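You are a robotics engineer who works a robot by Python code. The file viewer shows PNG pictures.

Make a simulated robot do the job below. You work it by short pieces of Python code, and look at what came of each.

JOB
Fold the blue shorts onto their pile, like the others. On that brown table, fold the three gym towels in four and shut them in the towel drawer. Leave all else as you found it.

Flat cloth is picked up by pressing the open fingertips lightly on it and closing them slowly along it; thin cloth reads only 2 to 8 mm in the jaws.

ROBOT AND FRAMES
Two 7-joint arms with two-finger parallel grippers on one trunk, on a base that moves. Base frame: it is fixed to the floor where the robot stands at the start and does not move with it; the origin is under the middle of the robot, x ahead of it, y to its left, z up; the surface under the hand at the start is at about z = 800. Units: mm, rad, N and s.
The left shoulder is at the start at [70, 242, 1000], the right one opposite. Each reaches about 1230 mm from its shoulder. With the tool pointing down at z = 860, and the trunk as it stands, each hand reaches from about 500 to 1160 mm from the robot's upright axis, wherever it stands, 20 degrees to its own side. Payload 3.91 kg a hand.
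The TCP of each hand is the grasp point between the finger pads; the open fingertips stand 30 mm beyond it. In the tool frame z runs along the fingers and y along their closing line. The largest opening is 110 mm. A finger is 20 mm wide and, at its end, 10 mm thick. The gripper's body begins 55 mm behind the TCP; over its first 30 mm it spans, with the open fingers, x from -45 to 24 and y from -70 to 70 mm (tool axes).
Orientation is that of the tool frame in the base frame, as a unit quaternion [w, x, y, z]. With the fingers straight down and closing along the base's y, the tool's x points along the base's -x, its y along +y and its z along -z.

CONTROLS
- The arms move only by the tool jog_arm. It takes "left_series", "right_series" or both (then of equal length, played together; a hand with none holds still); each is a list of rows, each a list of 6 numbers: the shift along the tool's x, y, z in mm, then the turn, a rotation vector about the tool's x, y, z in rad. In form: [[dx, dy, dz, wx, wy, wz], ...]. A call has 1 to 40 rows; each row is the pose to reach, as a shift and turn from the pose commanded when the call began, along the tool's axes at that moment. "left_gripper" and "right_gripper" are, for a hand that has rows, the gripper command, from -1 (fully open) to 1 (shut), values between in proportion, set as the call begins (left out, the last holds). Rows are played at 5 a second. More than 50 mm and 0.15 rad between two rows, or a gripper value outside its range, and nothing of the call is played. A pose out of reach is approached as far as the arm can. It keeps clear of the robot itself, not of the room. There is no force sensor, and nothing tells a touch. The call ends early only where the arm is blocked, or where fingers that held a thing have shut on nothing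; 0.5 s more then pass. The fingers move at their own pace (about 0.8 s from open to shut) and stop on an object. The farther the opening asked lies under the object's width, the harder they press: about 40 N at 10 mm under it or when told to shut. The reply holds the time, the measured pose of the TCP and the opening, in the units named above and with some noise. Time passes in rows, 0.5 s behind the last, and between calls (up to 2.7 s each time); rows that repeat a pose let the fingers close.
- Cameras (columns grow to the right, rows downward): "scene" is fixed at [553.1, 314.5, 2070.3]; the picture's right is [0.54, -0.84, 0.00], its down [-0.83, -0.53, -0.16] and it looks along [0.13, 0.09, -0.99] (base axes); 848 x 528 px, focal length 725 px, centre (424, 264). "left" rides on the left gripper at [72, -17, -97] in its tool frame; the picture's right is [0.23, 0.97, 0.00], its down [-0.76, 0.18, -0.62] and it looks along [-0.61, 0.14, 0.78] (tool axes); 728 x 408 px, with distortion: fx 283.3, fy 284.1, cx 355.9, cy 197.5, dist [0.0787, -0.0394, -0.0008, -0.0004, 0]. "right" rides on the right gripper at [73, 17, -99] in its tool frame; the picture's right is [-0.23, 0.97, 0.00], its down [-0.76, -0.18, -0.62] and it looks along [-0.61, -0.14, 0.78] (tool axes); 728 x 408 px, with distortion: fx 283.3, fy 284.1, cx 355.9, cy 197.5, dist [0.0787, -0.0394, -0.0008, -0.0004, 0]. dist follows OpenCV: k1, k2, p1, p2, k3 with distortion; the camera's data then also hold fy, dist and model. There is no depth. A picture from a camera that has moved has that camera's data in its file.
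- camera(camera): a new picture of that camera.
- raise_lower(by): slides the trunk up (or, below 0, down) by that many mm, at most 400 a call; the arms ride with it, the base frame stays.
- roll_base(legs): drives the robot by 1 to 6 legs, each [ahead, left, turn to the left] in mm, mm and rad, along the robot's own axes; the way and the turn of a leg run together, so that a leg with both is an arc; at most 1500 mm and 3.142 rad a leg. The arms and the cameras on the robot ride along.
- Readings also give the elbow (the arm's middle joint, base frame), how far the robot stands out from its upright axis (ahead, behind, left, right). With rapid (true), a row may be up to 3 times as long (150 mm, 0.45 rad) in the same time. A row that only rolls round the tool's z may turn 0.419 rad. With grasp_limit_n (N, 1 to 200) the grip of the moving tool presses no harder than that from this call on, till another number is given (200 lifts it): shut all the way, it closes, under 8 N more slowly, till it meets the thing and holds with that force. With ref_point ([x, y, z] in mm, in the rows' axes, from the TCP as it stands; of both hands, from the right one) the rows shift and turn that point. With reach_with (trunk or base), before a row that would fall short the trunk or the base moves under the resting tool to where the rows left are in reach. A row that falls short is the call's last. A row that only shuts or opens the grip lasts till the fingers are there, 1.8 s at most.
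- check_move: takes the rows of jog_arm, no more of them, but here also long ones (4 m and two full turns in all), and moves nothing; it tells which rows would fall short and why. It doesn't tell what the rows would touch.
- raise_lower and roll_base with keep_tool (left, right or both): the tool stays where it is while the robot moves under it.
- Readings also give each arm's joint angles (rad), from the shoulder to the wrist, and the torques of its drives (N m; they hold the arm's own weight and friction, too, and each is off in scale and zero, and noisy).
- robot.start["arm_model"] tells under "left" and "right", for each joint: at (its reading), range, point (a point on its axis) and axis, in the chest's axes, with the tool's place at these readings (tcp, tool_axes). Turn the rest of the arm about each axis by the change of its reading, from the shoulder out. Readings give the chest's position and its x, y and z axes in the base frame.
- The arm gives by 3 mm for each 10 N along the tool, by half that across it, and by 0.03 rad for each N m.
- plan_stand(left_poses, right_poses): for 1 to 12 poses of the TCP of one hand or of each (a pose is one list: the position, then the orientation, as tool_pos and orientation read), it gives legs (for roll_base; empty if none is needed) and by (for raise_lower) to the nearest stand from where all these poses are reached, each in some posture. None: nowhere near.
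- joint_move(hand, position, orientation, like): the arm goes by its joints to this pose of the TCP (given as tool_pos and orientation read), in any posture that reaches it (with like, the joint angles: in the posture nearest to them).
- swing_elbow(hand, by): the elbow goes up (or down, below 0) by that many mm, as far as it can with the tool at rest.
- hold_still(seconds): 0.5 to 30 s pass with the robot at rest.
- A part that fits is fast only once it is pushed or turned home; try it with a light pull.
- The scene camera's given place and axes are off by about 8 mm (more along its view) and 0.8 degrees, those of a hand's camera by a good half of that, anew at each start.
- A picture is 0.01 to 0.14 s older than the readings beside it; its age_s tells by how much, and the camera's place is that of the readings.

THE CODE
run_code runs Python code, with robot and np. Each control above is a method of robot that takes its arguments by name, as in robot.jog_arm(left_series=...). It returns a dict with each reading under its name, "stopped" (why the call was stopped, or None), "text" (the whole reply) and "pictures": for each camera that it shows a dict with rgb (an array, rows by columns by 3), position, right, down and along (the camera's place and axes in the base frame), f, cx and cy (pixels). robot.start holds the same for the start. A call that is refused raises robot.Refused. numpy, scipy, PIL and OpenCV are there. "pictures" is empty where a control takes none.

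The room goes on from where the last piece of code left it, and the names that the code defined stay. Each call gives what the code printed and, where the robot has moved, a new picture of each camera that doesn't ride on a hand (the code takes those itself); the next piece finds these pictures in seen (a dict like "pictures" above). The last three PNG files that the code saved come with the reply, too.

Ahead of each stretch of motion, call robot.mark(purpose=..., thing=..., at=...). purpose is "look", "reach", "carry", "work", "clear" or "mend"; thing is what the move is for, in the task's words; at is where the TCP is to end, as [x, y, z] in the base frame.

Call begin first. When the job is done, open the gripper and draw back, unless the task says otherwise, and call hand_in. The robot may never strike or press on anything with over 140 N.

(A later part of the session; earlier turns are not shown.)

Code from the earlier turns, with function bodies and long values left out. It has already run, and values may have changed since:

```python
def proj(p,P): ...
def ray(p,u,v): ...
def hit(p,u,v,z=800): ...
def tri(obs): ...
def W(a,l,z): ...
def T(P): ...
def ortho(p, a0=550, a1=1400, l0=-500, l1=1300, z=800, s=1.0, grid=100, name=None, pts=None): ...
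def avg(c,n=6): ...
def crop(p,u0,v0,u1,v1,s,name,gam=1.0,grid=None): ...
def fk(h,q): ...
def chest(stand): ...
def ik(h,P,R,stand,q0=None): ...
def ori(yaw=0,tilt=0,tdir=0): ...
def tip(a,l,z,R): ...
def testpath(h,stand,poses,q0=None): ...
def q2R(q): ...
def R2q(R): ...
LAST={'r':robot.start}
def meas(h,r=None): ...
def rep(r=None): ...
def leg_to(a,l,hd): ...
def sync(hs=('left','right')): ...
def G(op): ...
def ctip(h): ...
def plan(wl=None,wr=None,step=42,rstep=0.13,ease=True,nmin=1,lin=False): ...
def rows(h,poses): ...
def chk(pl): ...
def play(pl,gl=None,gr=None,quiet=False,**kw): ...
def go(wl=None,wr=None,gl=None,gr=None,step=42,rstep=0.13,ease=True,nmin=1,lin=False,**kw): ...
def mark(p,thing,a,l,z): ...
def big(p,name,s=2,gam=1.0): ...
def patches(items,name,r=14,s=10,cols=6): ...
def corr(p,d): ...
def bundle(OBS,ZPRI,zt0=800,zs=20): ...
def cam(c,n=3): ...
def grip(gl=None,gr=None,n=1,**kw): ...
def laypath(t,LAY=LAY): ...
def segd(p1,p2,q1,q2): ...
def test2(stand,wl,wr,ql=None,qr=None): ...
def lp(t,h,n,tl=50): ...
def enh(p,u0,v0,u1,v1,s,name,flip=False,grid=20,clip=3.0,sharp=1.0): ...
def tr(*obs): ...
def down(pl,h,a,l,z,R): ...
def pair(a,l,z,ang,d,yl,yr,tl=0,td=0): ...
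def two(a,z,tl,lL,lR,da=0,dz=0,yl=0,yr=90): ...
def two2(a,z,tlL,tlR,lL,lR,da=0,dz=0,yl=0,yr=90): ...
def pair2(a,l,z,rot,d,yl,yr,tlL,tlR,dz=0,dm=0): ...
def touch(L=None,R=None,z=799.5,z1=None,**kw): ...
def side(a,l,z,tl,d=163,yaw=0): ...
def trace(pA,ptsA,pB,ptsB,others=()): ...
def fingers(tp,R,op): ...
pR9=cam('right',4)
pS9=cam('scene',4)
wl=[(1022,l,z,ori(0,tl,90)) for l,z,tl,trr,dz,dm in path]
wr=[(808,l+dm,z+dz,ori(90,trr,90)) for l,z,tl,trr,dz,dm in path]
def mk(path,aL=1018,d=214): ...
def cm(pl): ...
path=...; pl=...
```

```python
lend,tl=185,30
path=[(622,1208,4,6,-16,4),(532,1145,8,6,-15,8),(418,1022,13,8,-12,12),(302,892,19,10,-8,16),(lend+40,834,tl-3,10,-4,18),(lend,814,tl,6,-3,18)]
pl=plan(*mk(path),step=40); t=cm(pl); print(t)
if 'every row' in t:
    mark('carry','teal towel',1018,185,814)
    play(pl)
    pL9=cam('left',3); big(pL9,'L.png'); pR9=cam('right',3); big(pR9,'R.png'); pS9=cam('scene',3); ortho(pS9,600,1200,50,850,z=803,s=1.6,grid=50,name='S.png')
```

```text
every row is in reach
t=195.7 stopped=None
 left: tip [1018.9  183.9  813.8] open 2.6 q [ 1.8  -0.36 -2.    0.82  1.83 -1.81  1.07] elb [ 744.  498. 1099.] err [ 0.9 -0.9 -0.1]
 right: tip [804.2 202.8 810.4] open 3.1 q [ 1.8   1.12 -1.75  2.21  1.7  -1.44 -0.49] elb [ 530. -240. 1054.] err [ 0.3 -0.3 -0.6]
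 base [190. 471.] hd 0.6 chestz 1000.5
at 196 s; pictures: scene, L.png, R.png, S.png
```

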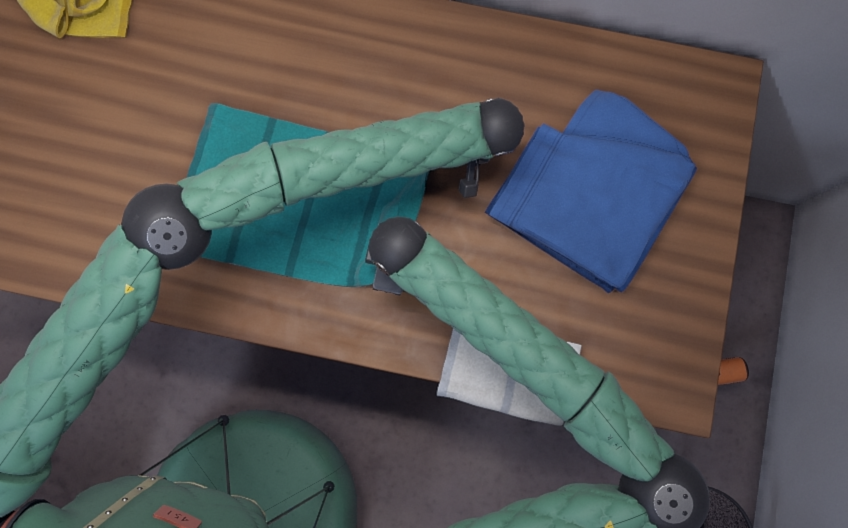

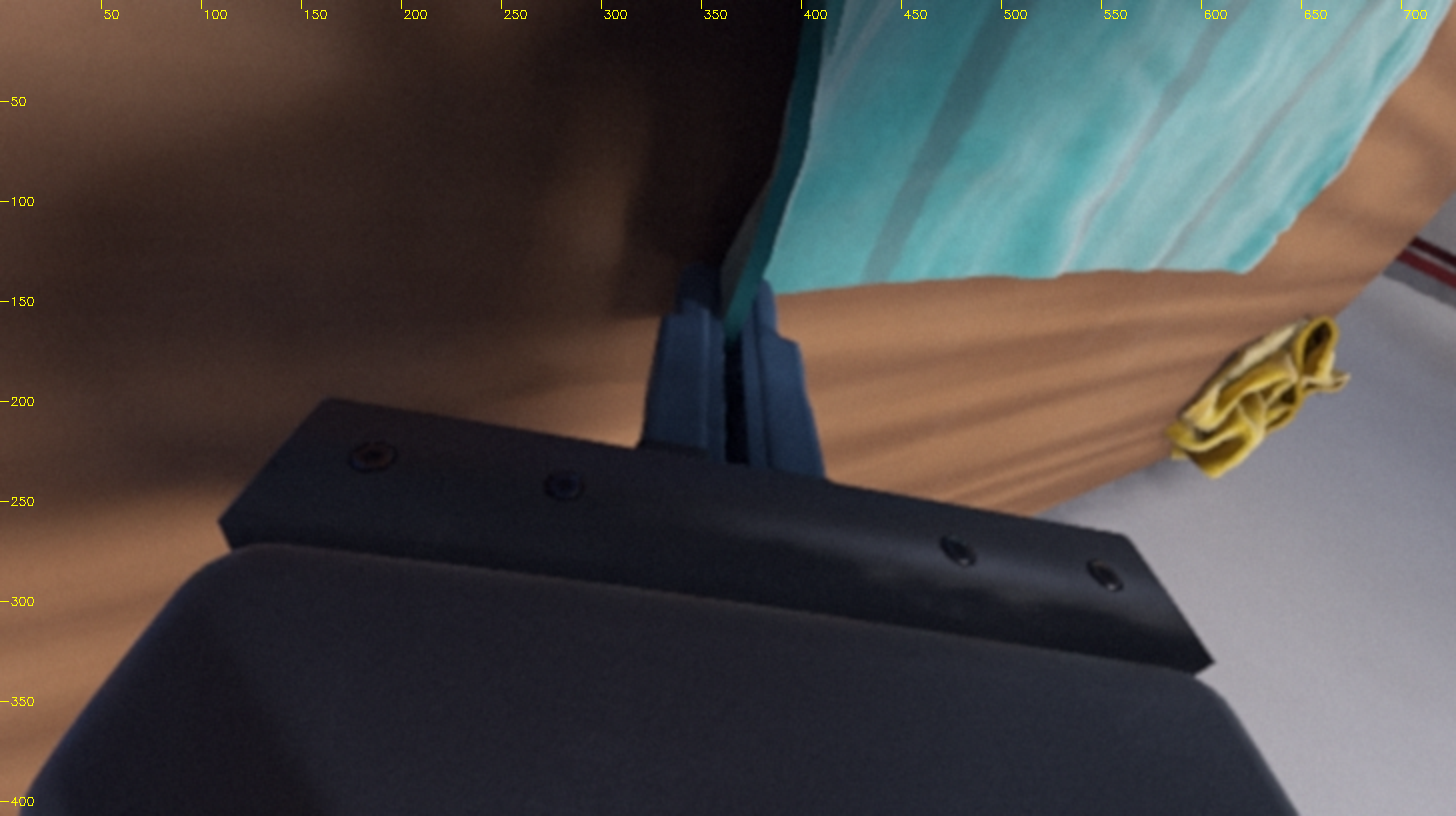

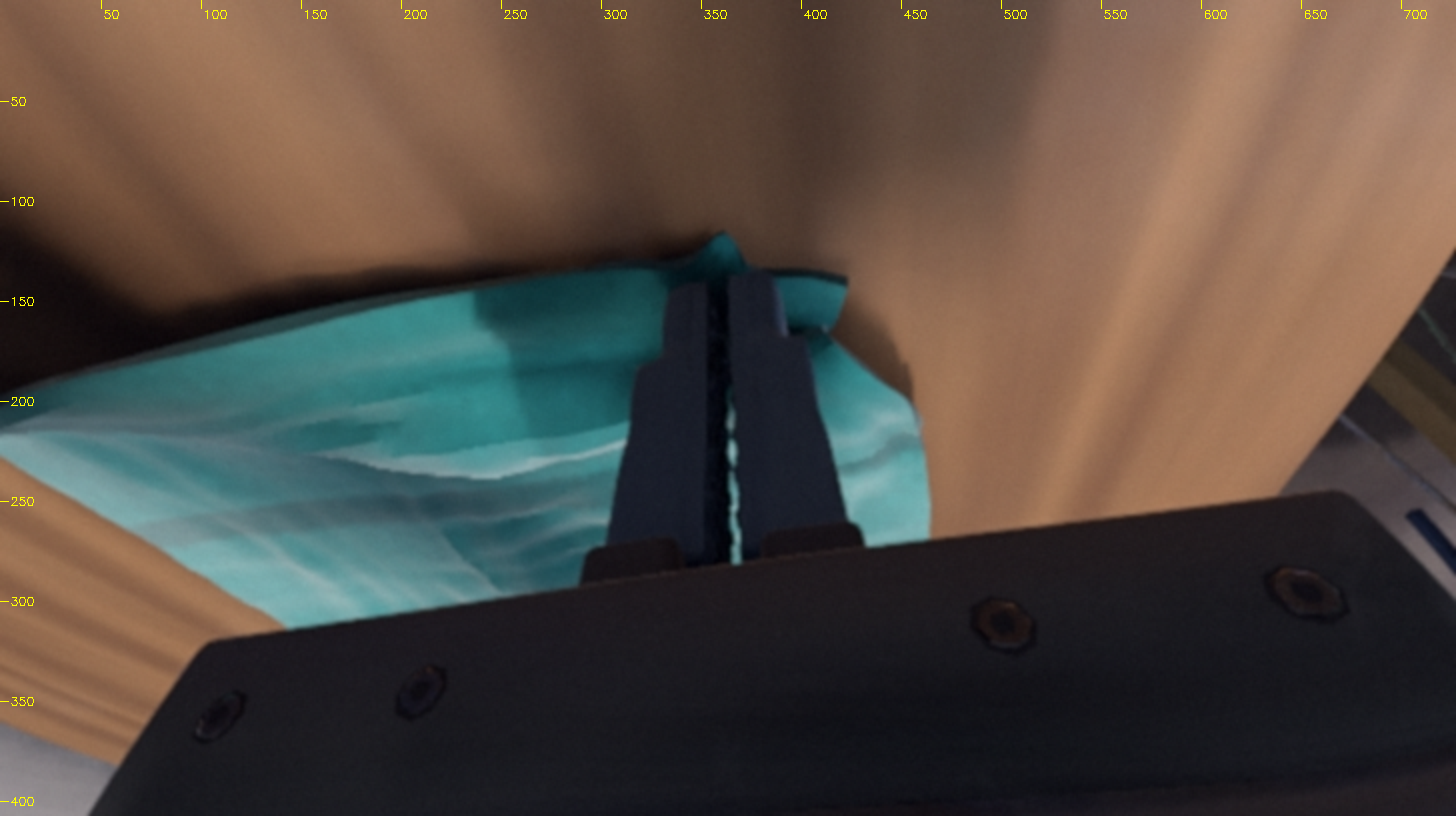

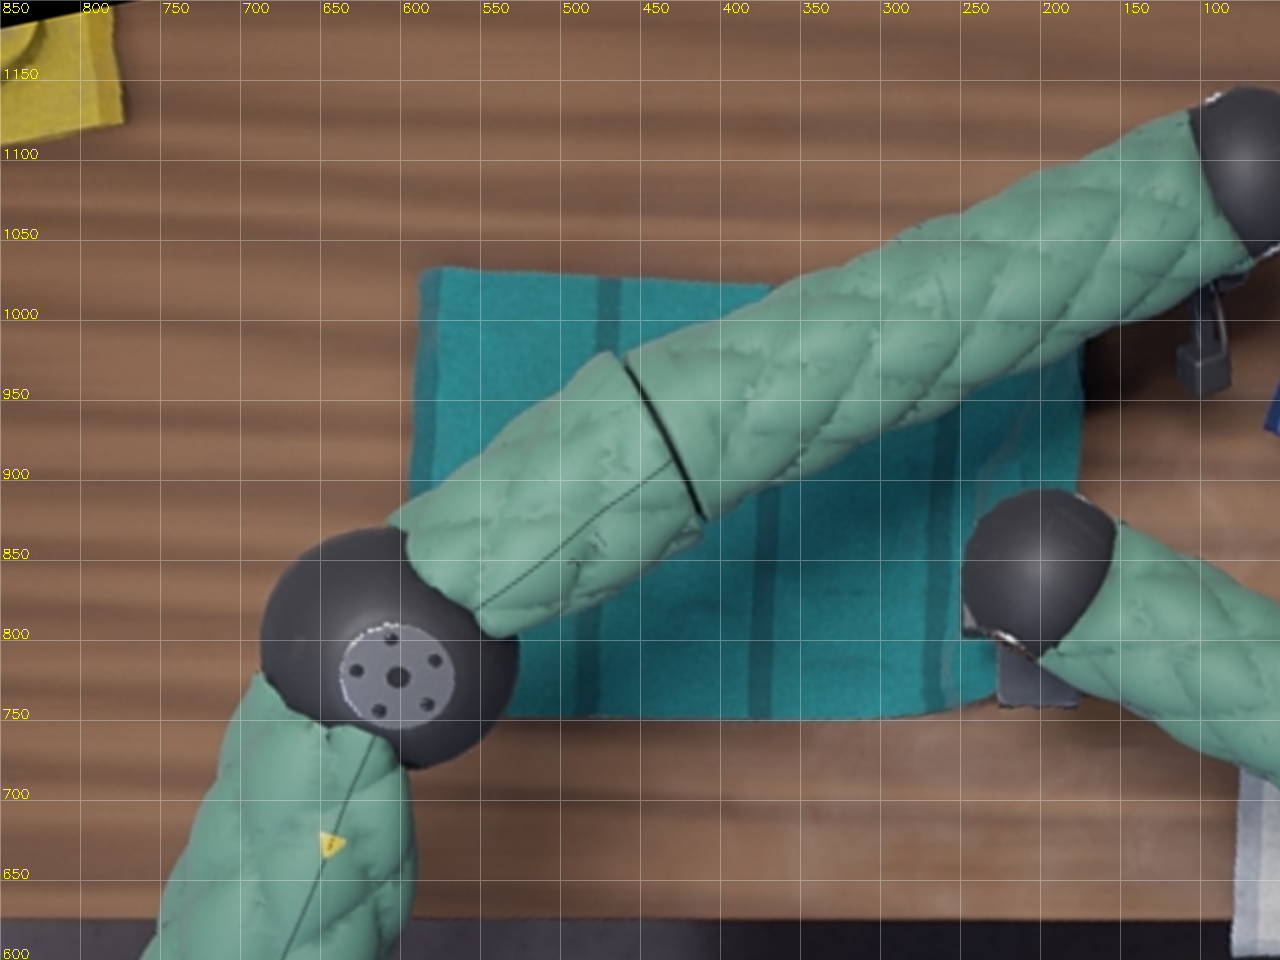

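```python
mark('clear','teal towel',1000,300,900)
RL=ori(0,30,90); RR=ori(90,3,90)
play({'left':[(tip(1019,181,813,RL),RL)],'right':[(tip(799,200,807,RR),RR)]},quiet=True)
play({'left':[(tip(1019,178,815,RL),RL)],'right':[(tip(796,199,807,RR),RR)]},gl=18,gr=42,quiet=True)
wl=[(1019,160,828,ori(0,26,90)),(1015,165,870,ori(0,16,90)),(1005,260,925,ori(0,5,90))]
wr=[(796,199,830,ori(88)),(792,215,875,ori(72)),(782,280,925,ori(40))]
pl=plan(wl,wr); t=cm(pl); print(t)
if 'every row' in t:
    play(pl)
    pL9=cam('left',3); big(pL9,'L.png'); pR9=cam('right',3); big(pR9,'R.png'); pS9=cam('scene',3); ortho(pS9,600,1200,50,850,z=803,s=1.6,grid=50,name='S.png')
```

```text
every row is in reach
t=200.1 stopped=None
 left: tip [1004.1  258.6  925. ] open 17.7 q [ 1.91  0.02 -1.76  1.25  1.91 -1.58  1.18] elb [ 771.  693. 1172.] err [-0.9 -1.4  0. ]
 right: tip [782.  278.8 923.7] open 42.1 q [ 1.99  0.94 -1.72  2.22  1.87 -1.58  0.57] elb [ 588. -182. 1138.] err [-0.  -1.1 -1.3]
 base [190. 471.] hd 0.6 chestz 1000.3
at 200 s; pictures: scene, L.png, R.png, S.png
```

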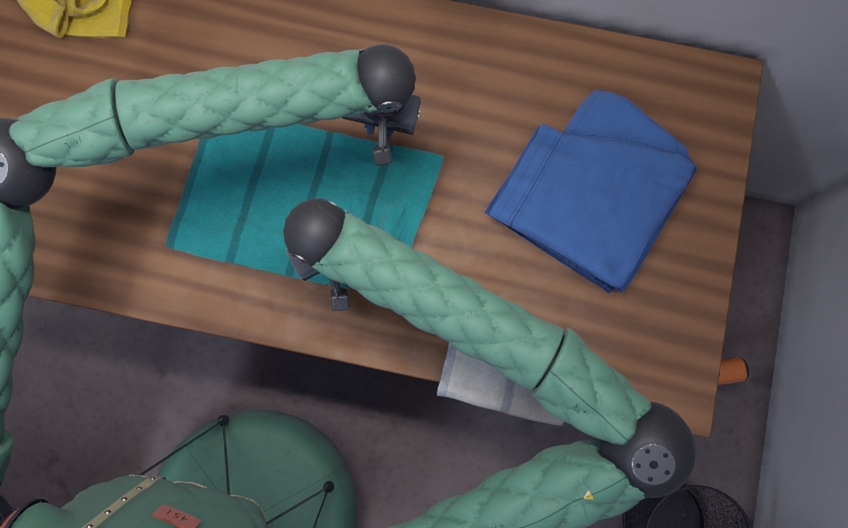

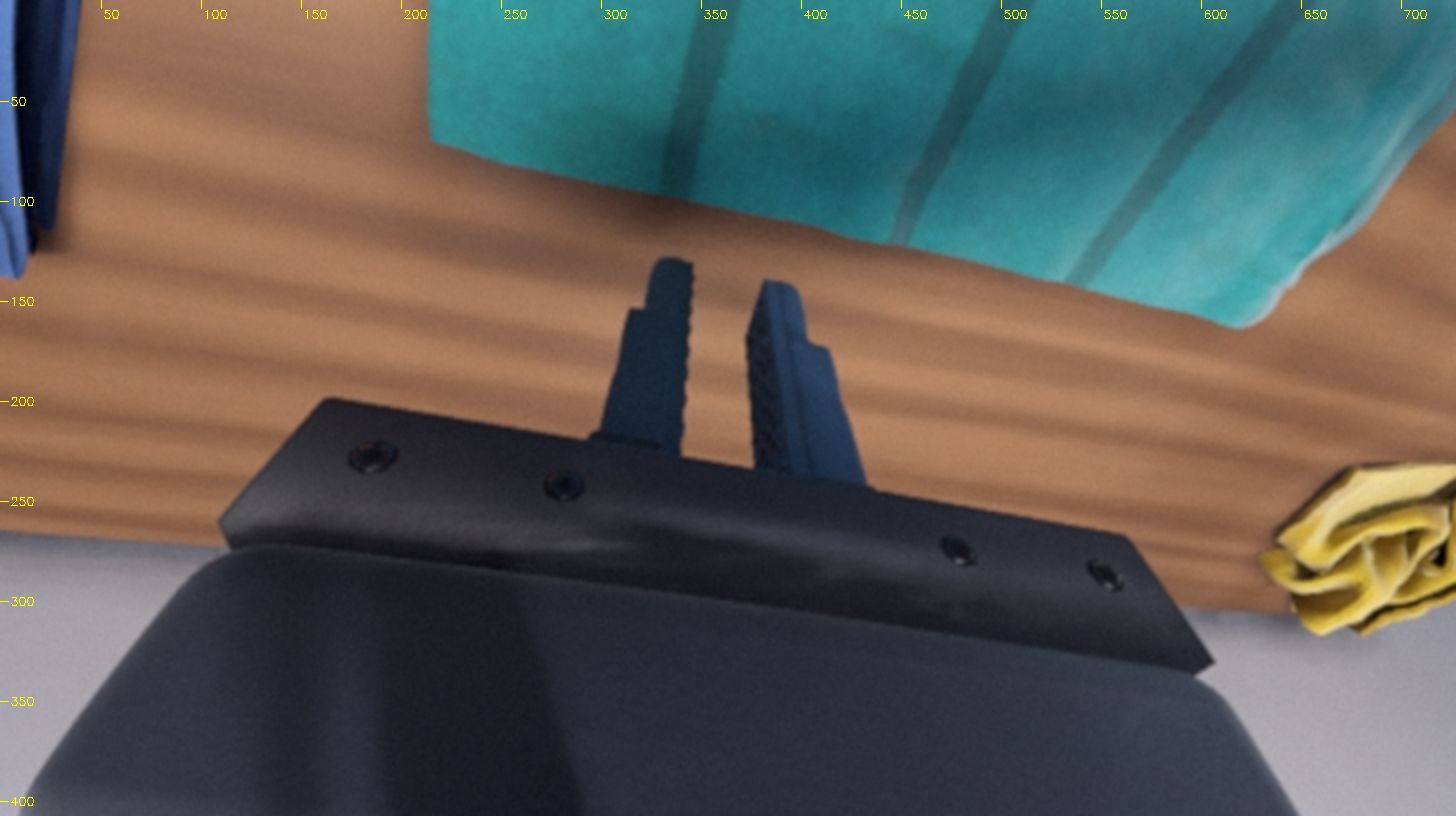

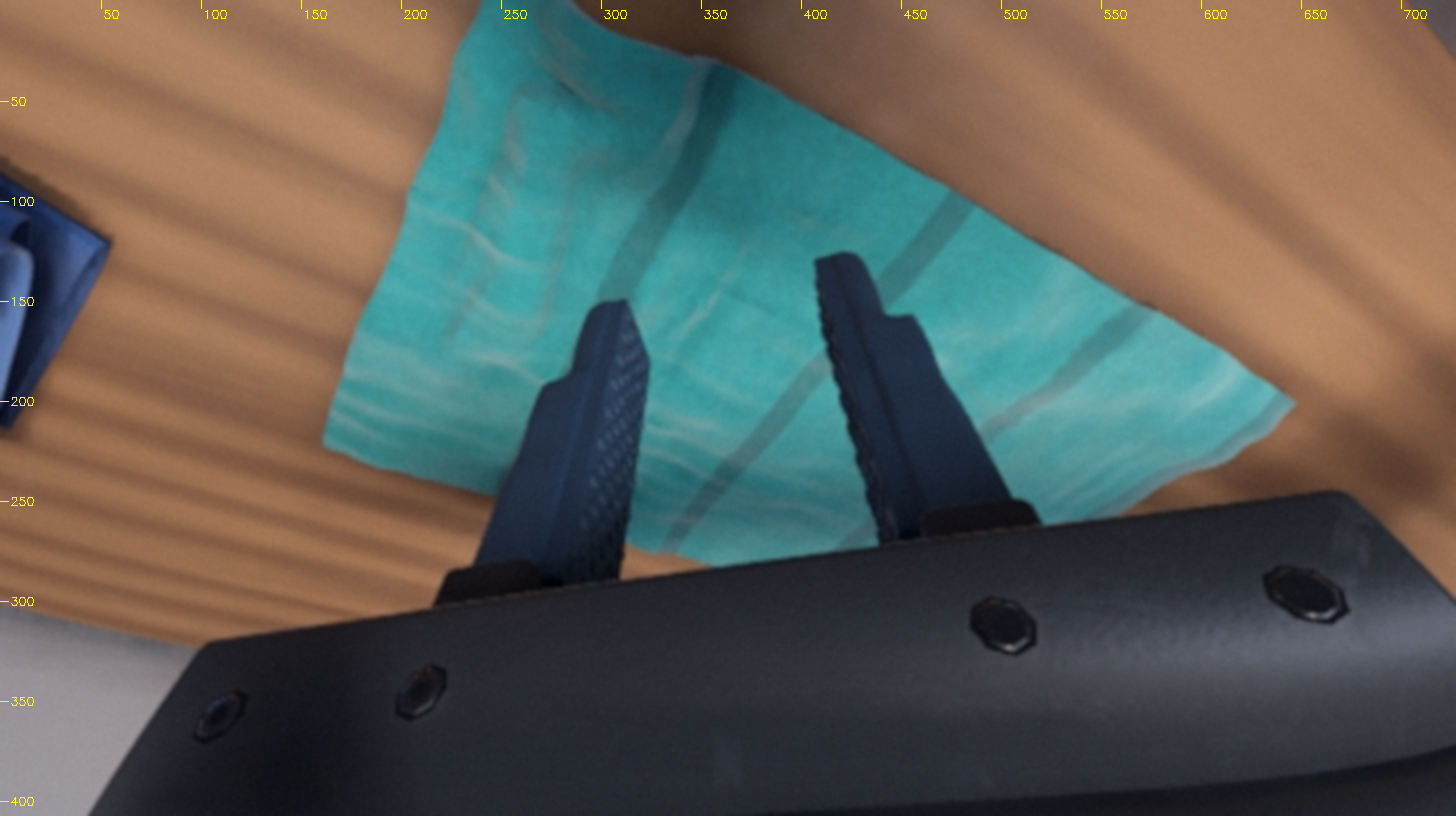

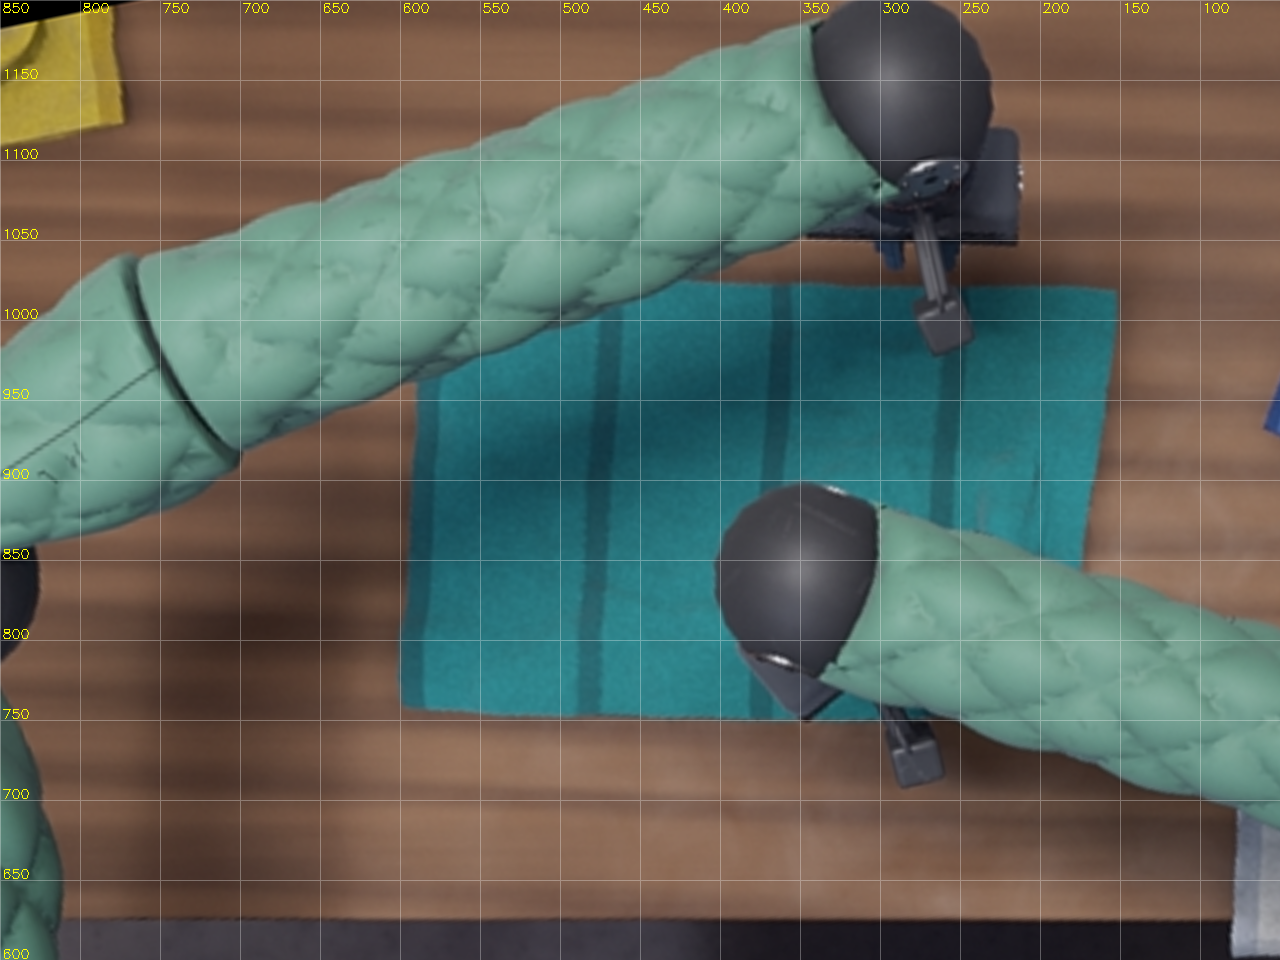

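```python
R1=ori(-2.6)
mark('reach','teal towel',998,370,801)
pl=plan([(1000,345,885,ori(-2,1,90)),(998,370,835,R1),(998,370,812,R1)],[(778,355,885,ori(10)),(777,380,835,R1),(777,380,812,R1)])
down(pl,'left',998,370,800.7,R1); down(pl,'right',777,380,800.7,R1)
t=cm(pl); print(t)
if 'every row' in t:
    play(pl,gl=52,gr=52)
    pL9=cam('left',3); enh(pL9,200,30,520,260,4,'L.png'); pR9=cam('right',3); enh(pR9,200,30,520,260,4,'R.png')
```

```text
every row is in reach
t=202.4 stopped=None
 left: tip [997.5 369.7 803. ] open 51.7 q [ 1.8   0.25 -1.82  1.52  1.79 -1.39  1.16] elb [ 778.  820. 1111.] err [-0.6 -0.3  2.3]
 right: tip [777.5 379.9 803.3] open 52.3 q [ 1.88  0.73 -1.85  2.23  1.7  -1.38  1.51] elb [ 675. -102. 1121.] err [ 0.3 -0.1  2.6]
 base [190. 471.] hd 0.6 chestz 1000.4
at 202 s; pictures: scene, L.png, R.png
```

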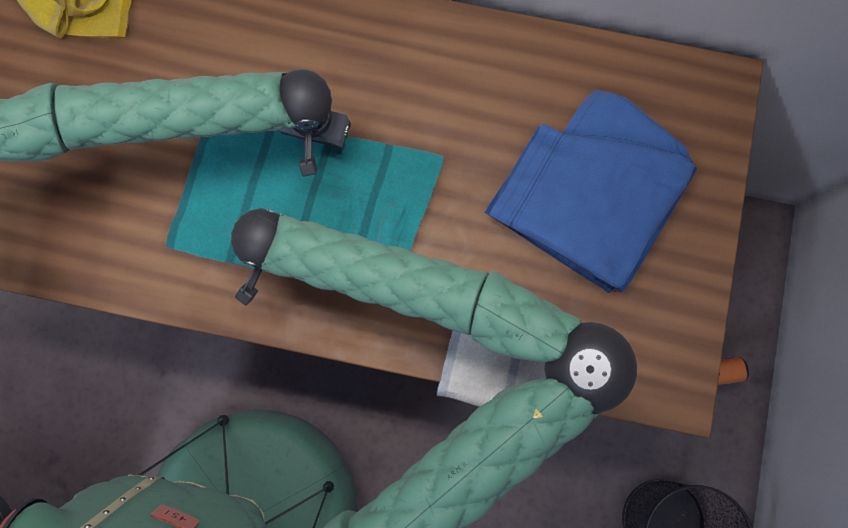

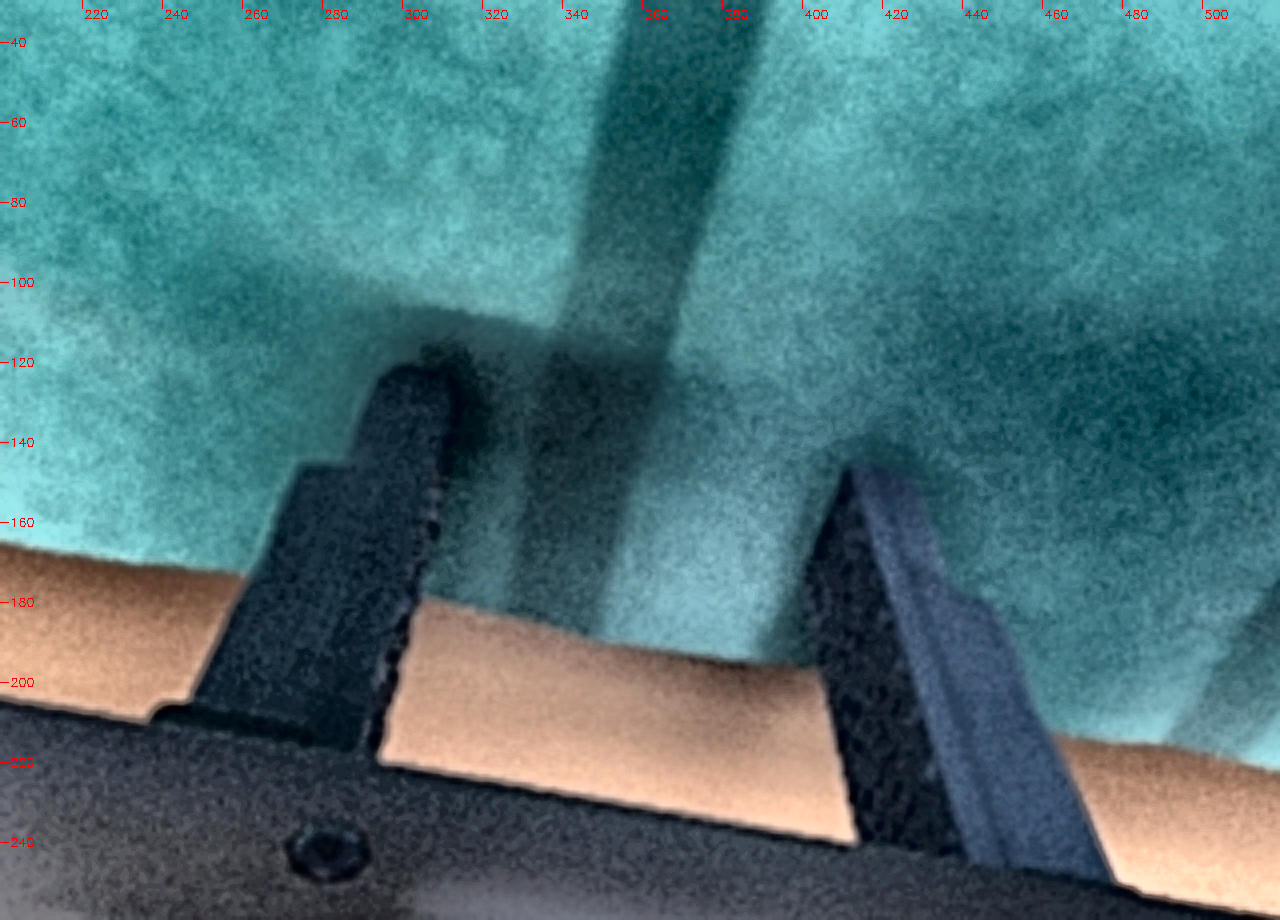

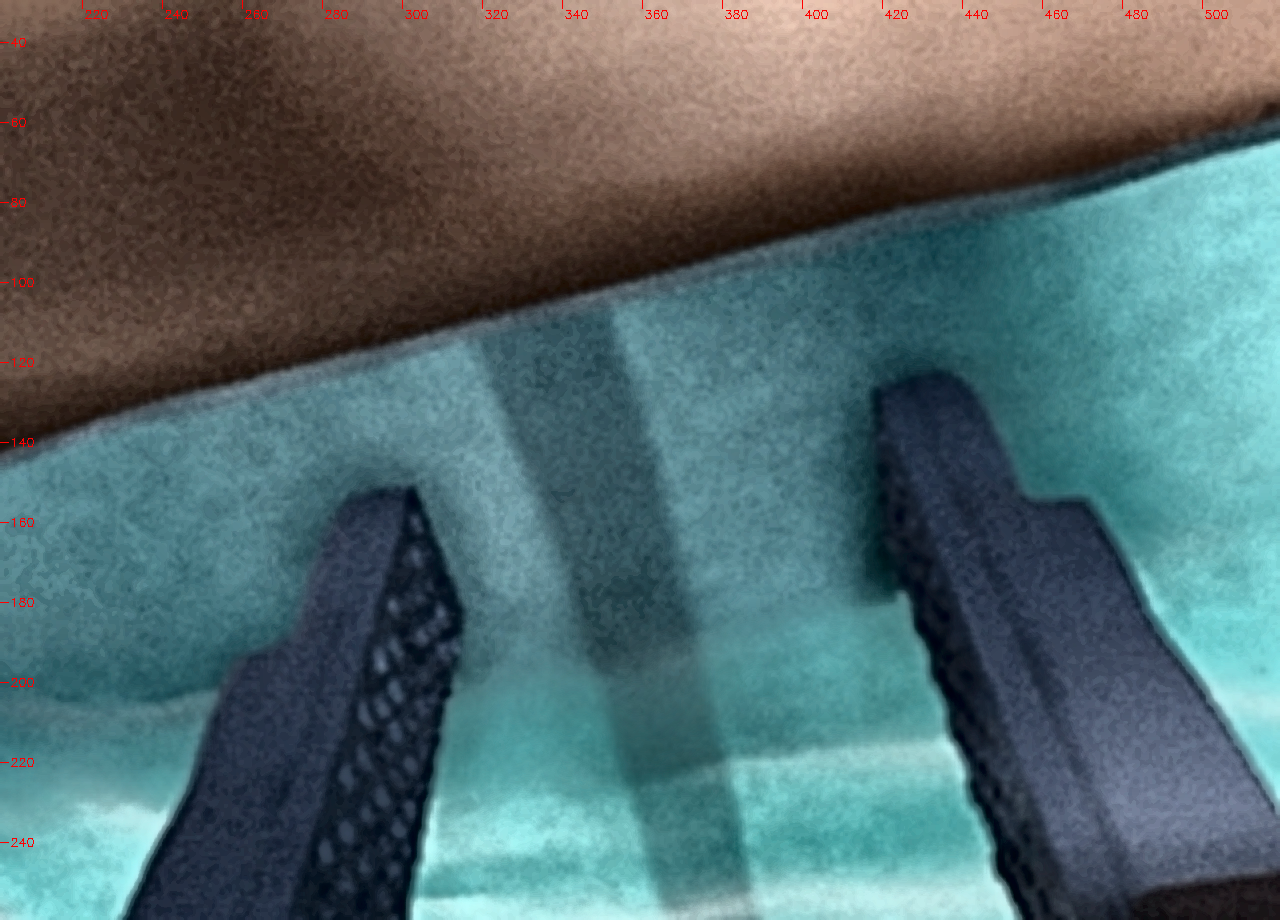

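```python
mark('work','teal towel',998,370,801)
grip(gl=0,gr=0,grasp_limit_n=30)
r=LAST['r']
if r['left_opening']>2 and r['right_opening']>2:
    mark('work','teal towel',1000,530,1035)
    R0y=ori(0)
    go([(998,376,850,R1),(999,440,965,ori(-1)),(1000,530,1035,R0y)],[(777,385,850,R1),(778,445,965,ori(-1)),(779,530,1035,R0y)])
    pL9=cam('left',2); big(pL9,'L.png'); pR9=cam('right',2); big(pR9,'R.png'); pS9=cam('scene',2); enh(pS9,0,0,400,320,4,'S.png')
```

```text
t=204.7 stopped=None
 left: tip [997.6 369.5 802.9] open 4.2 q [ 1.79  0.25 -1.82  1.51  1.79 -1.39  1.16] elb [ 779.  818. 1110.] err [-0.4 -0.5  2.2]
 right: tip [777.6 380.9 803.2] open 3.9 q [ 1.88  0.73 -1.85  2.22  1.7  -1.38  1.5 ] elb [ 675. -101. 1120.] err [0.6 0.9 2.5]
 base [190. 471.] hd 0.6 chestz 1000.1
t=207.9 stopped=None
 left: tip [1000.5  528.7 1035. ] open 4.2 q [ 2.02  0.48 -1.72  1.54  1.95 -1.64  1.03] elb [ 704.  938. 1211.] err [ 0.4 -1.3 -0. ]
 right: tip [ 779.1  529.4 1034. ] open 3.9 q [ 2.1   0.45 -1.63  1.96  2.06 -1.55  1.51] elb [ 700.   32. 1254.] err [-0.1 -0.5 -1. ]
 base [190. 471.] hd 0.6 chestz 1000.3
at 210 s; pictures: scene, L.png, R.png, S.png
```

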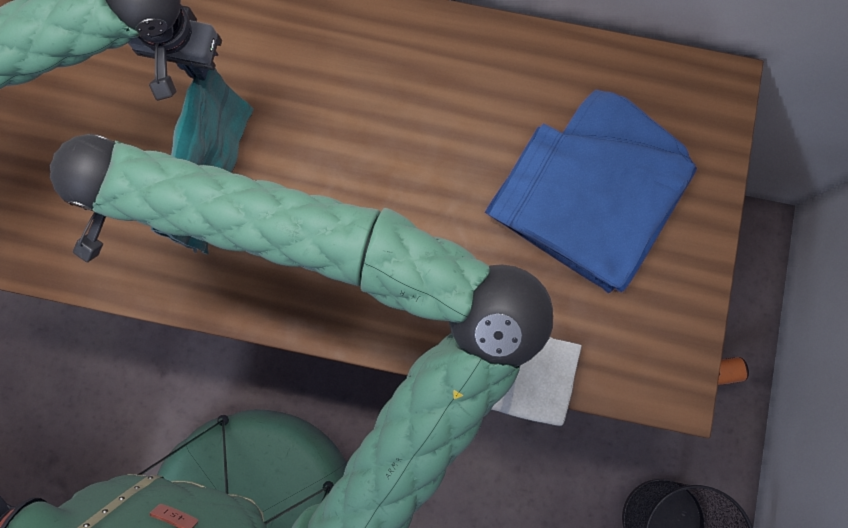

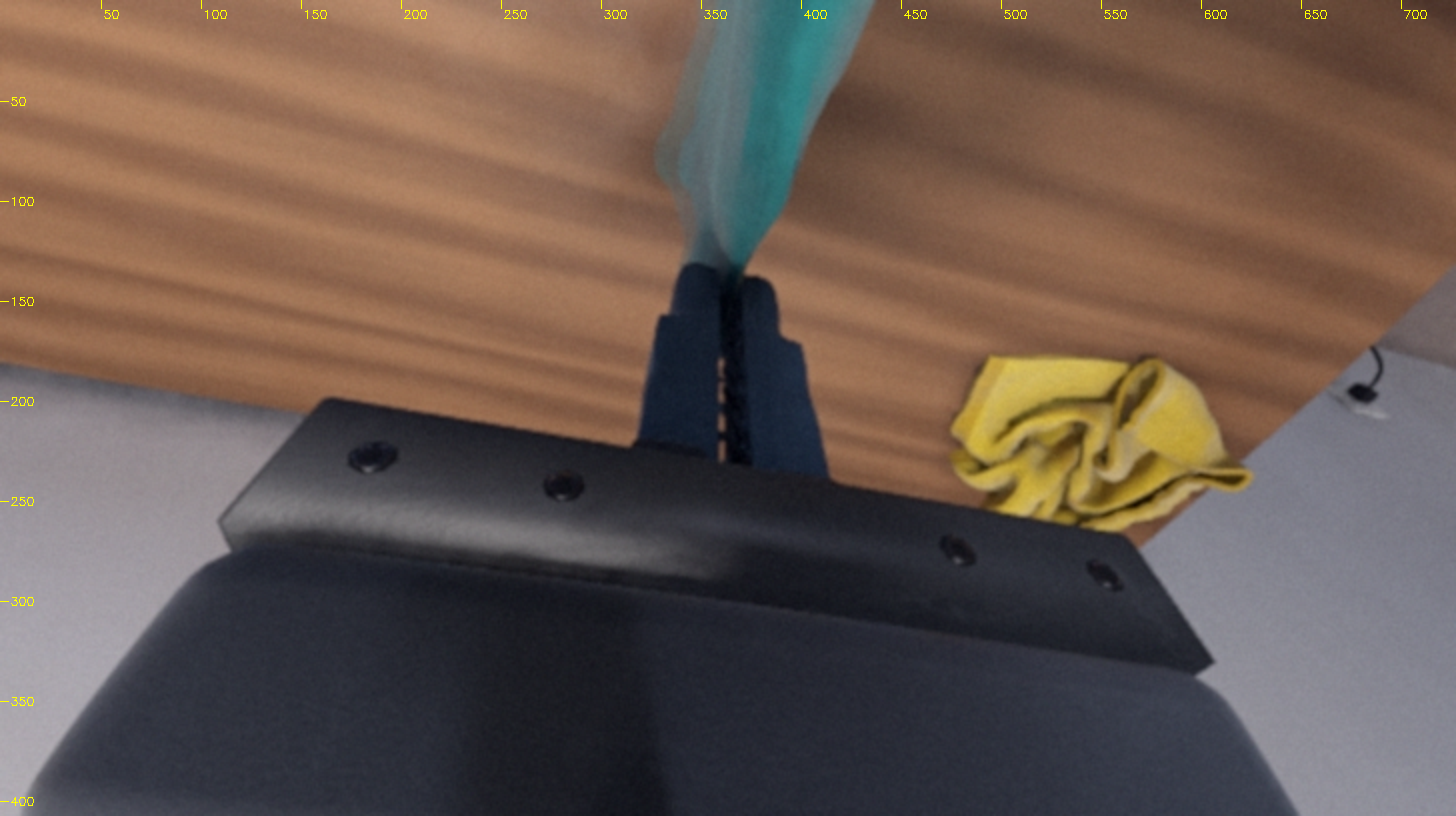

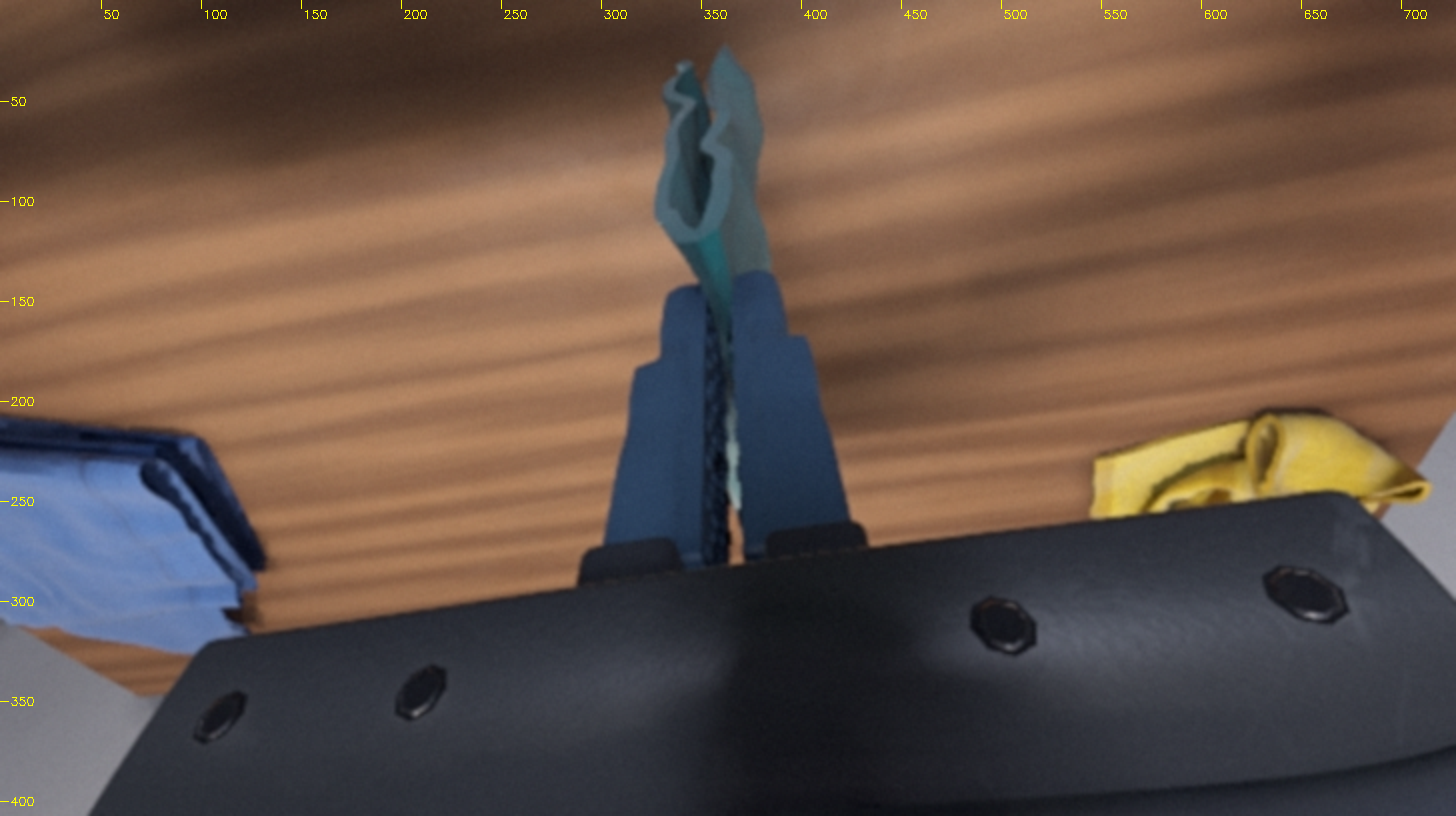

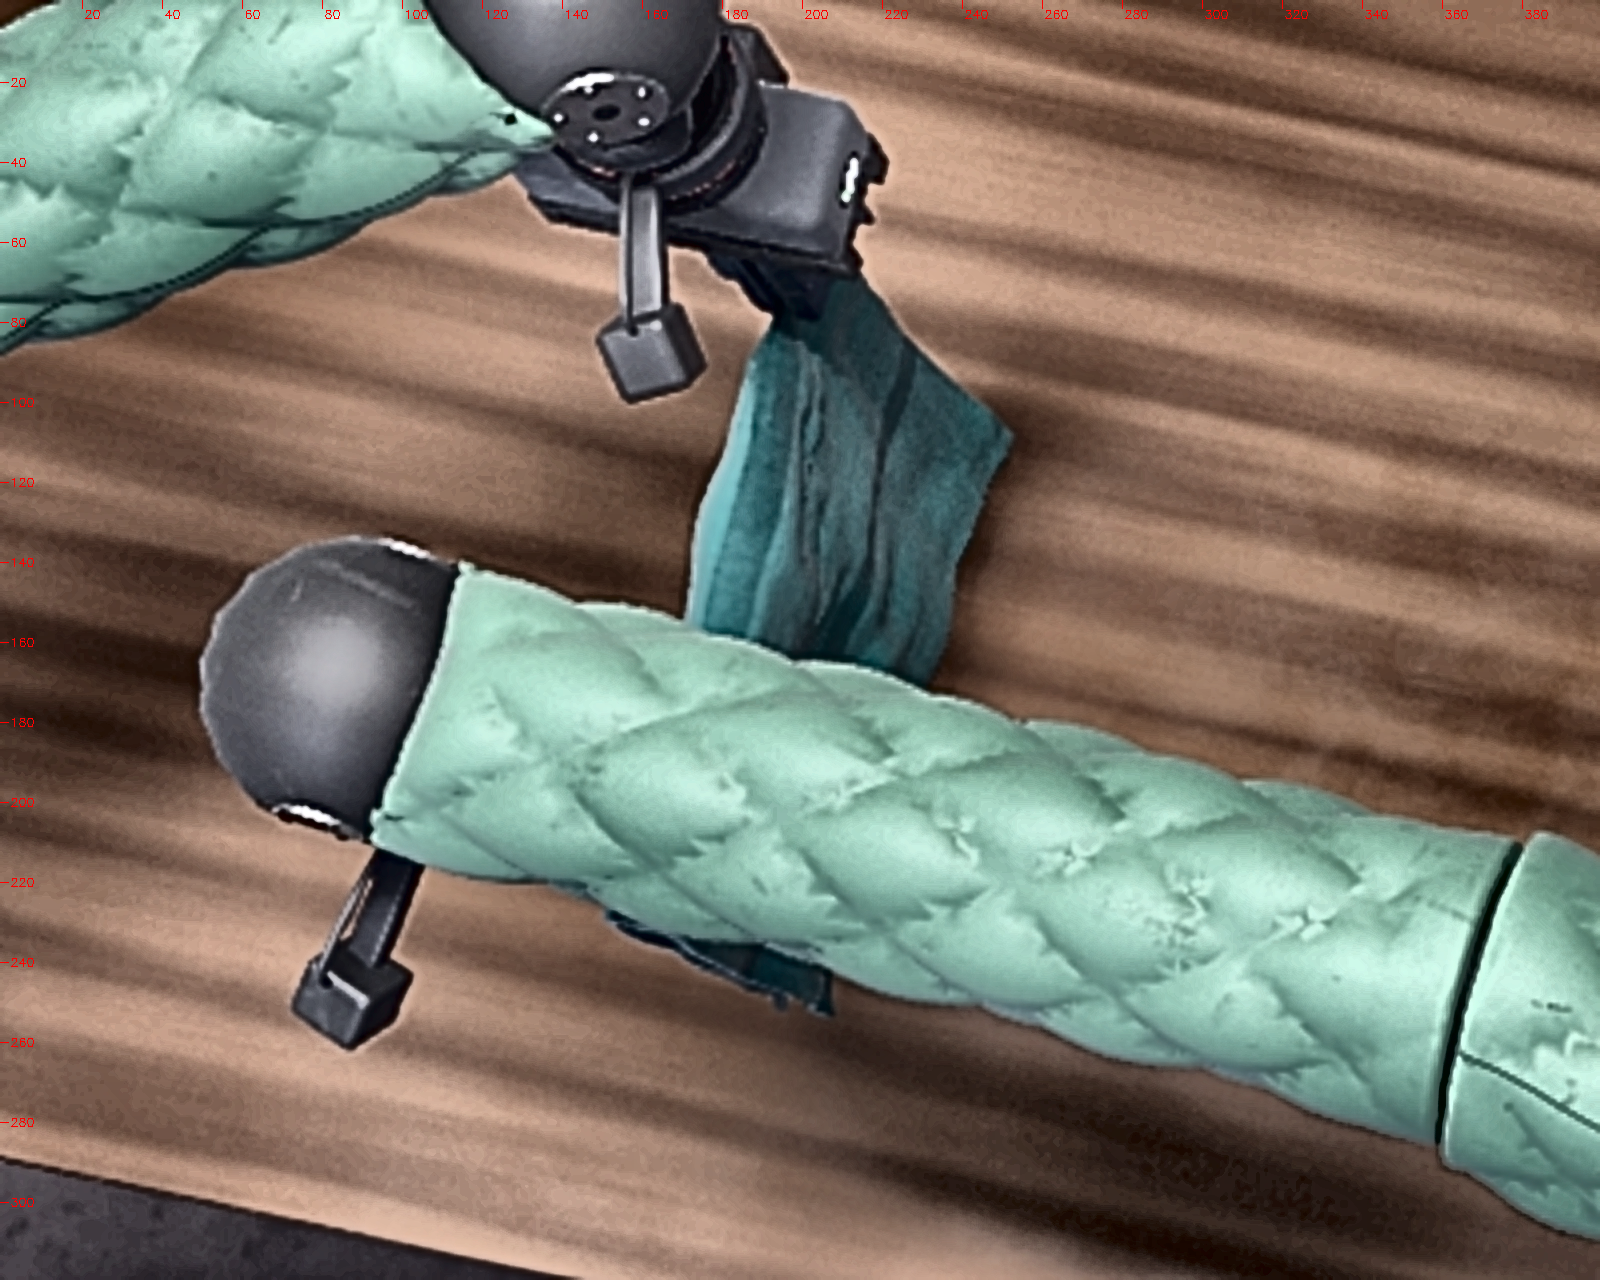

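```python
path=[(498,1000,5,6),(402,928,14,17),(325,866,24,30),(276,833,31,40),(256,818,34,44)]
wl=[(1000,l,z,ori(0,a_,90)) for l,z,a_,b_ in path]; wr=[(779,l,z,ori(0,b_,90)) for l,z,a_,b_ in path]
pl=plan(wl,wr,step=38); t=cm(pl); print(len(pl['left']),t)
if 'every row' in t:
    mark('work','teal towel',1000,256,818)
    play(pl)
    pL9=cam('left',2); big(pL9,'L.png'); pR9=cam('right',2); big(pR9,'R.png'); pS9=cam('scene',3); ortho(pS9,600,1200,50,850,z=806,s=1.6,grid=50,name='S.png')
```

```text
11 every row is in reach
t=213.0 stopped=None
 left: tip [1000.6  254.9  818. ] open 3.9 q [ 1.84 -0.22 -1.98  1.07  1.79 -1.84  1.16] elb [ 766.  571. 1123.] err [ 0.5 -1.   0. ]
 right: tip [779.2 255.7 817.3] open 3.9 q [ 1.6   1.29 -1.64  2.24  2.06 -0.93  0.77] elb [ 453. -279. 1004.] err [ 0.2 -0.2 -0.7]
 base [190. 471.] hd 0.6 chestz 1000.0
at 213 s; pictures: scene, L.png, R.png, S.png
```

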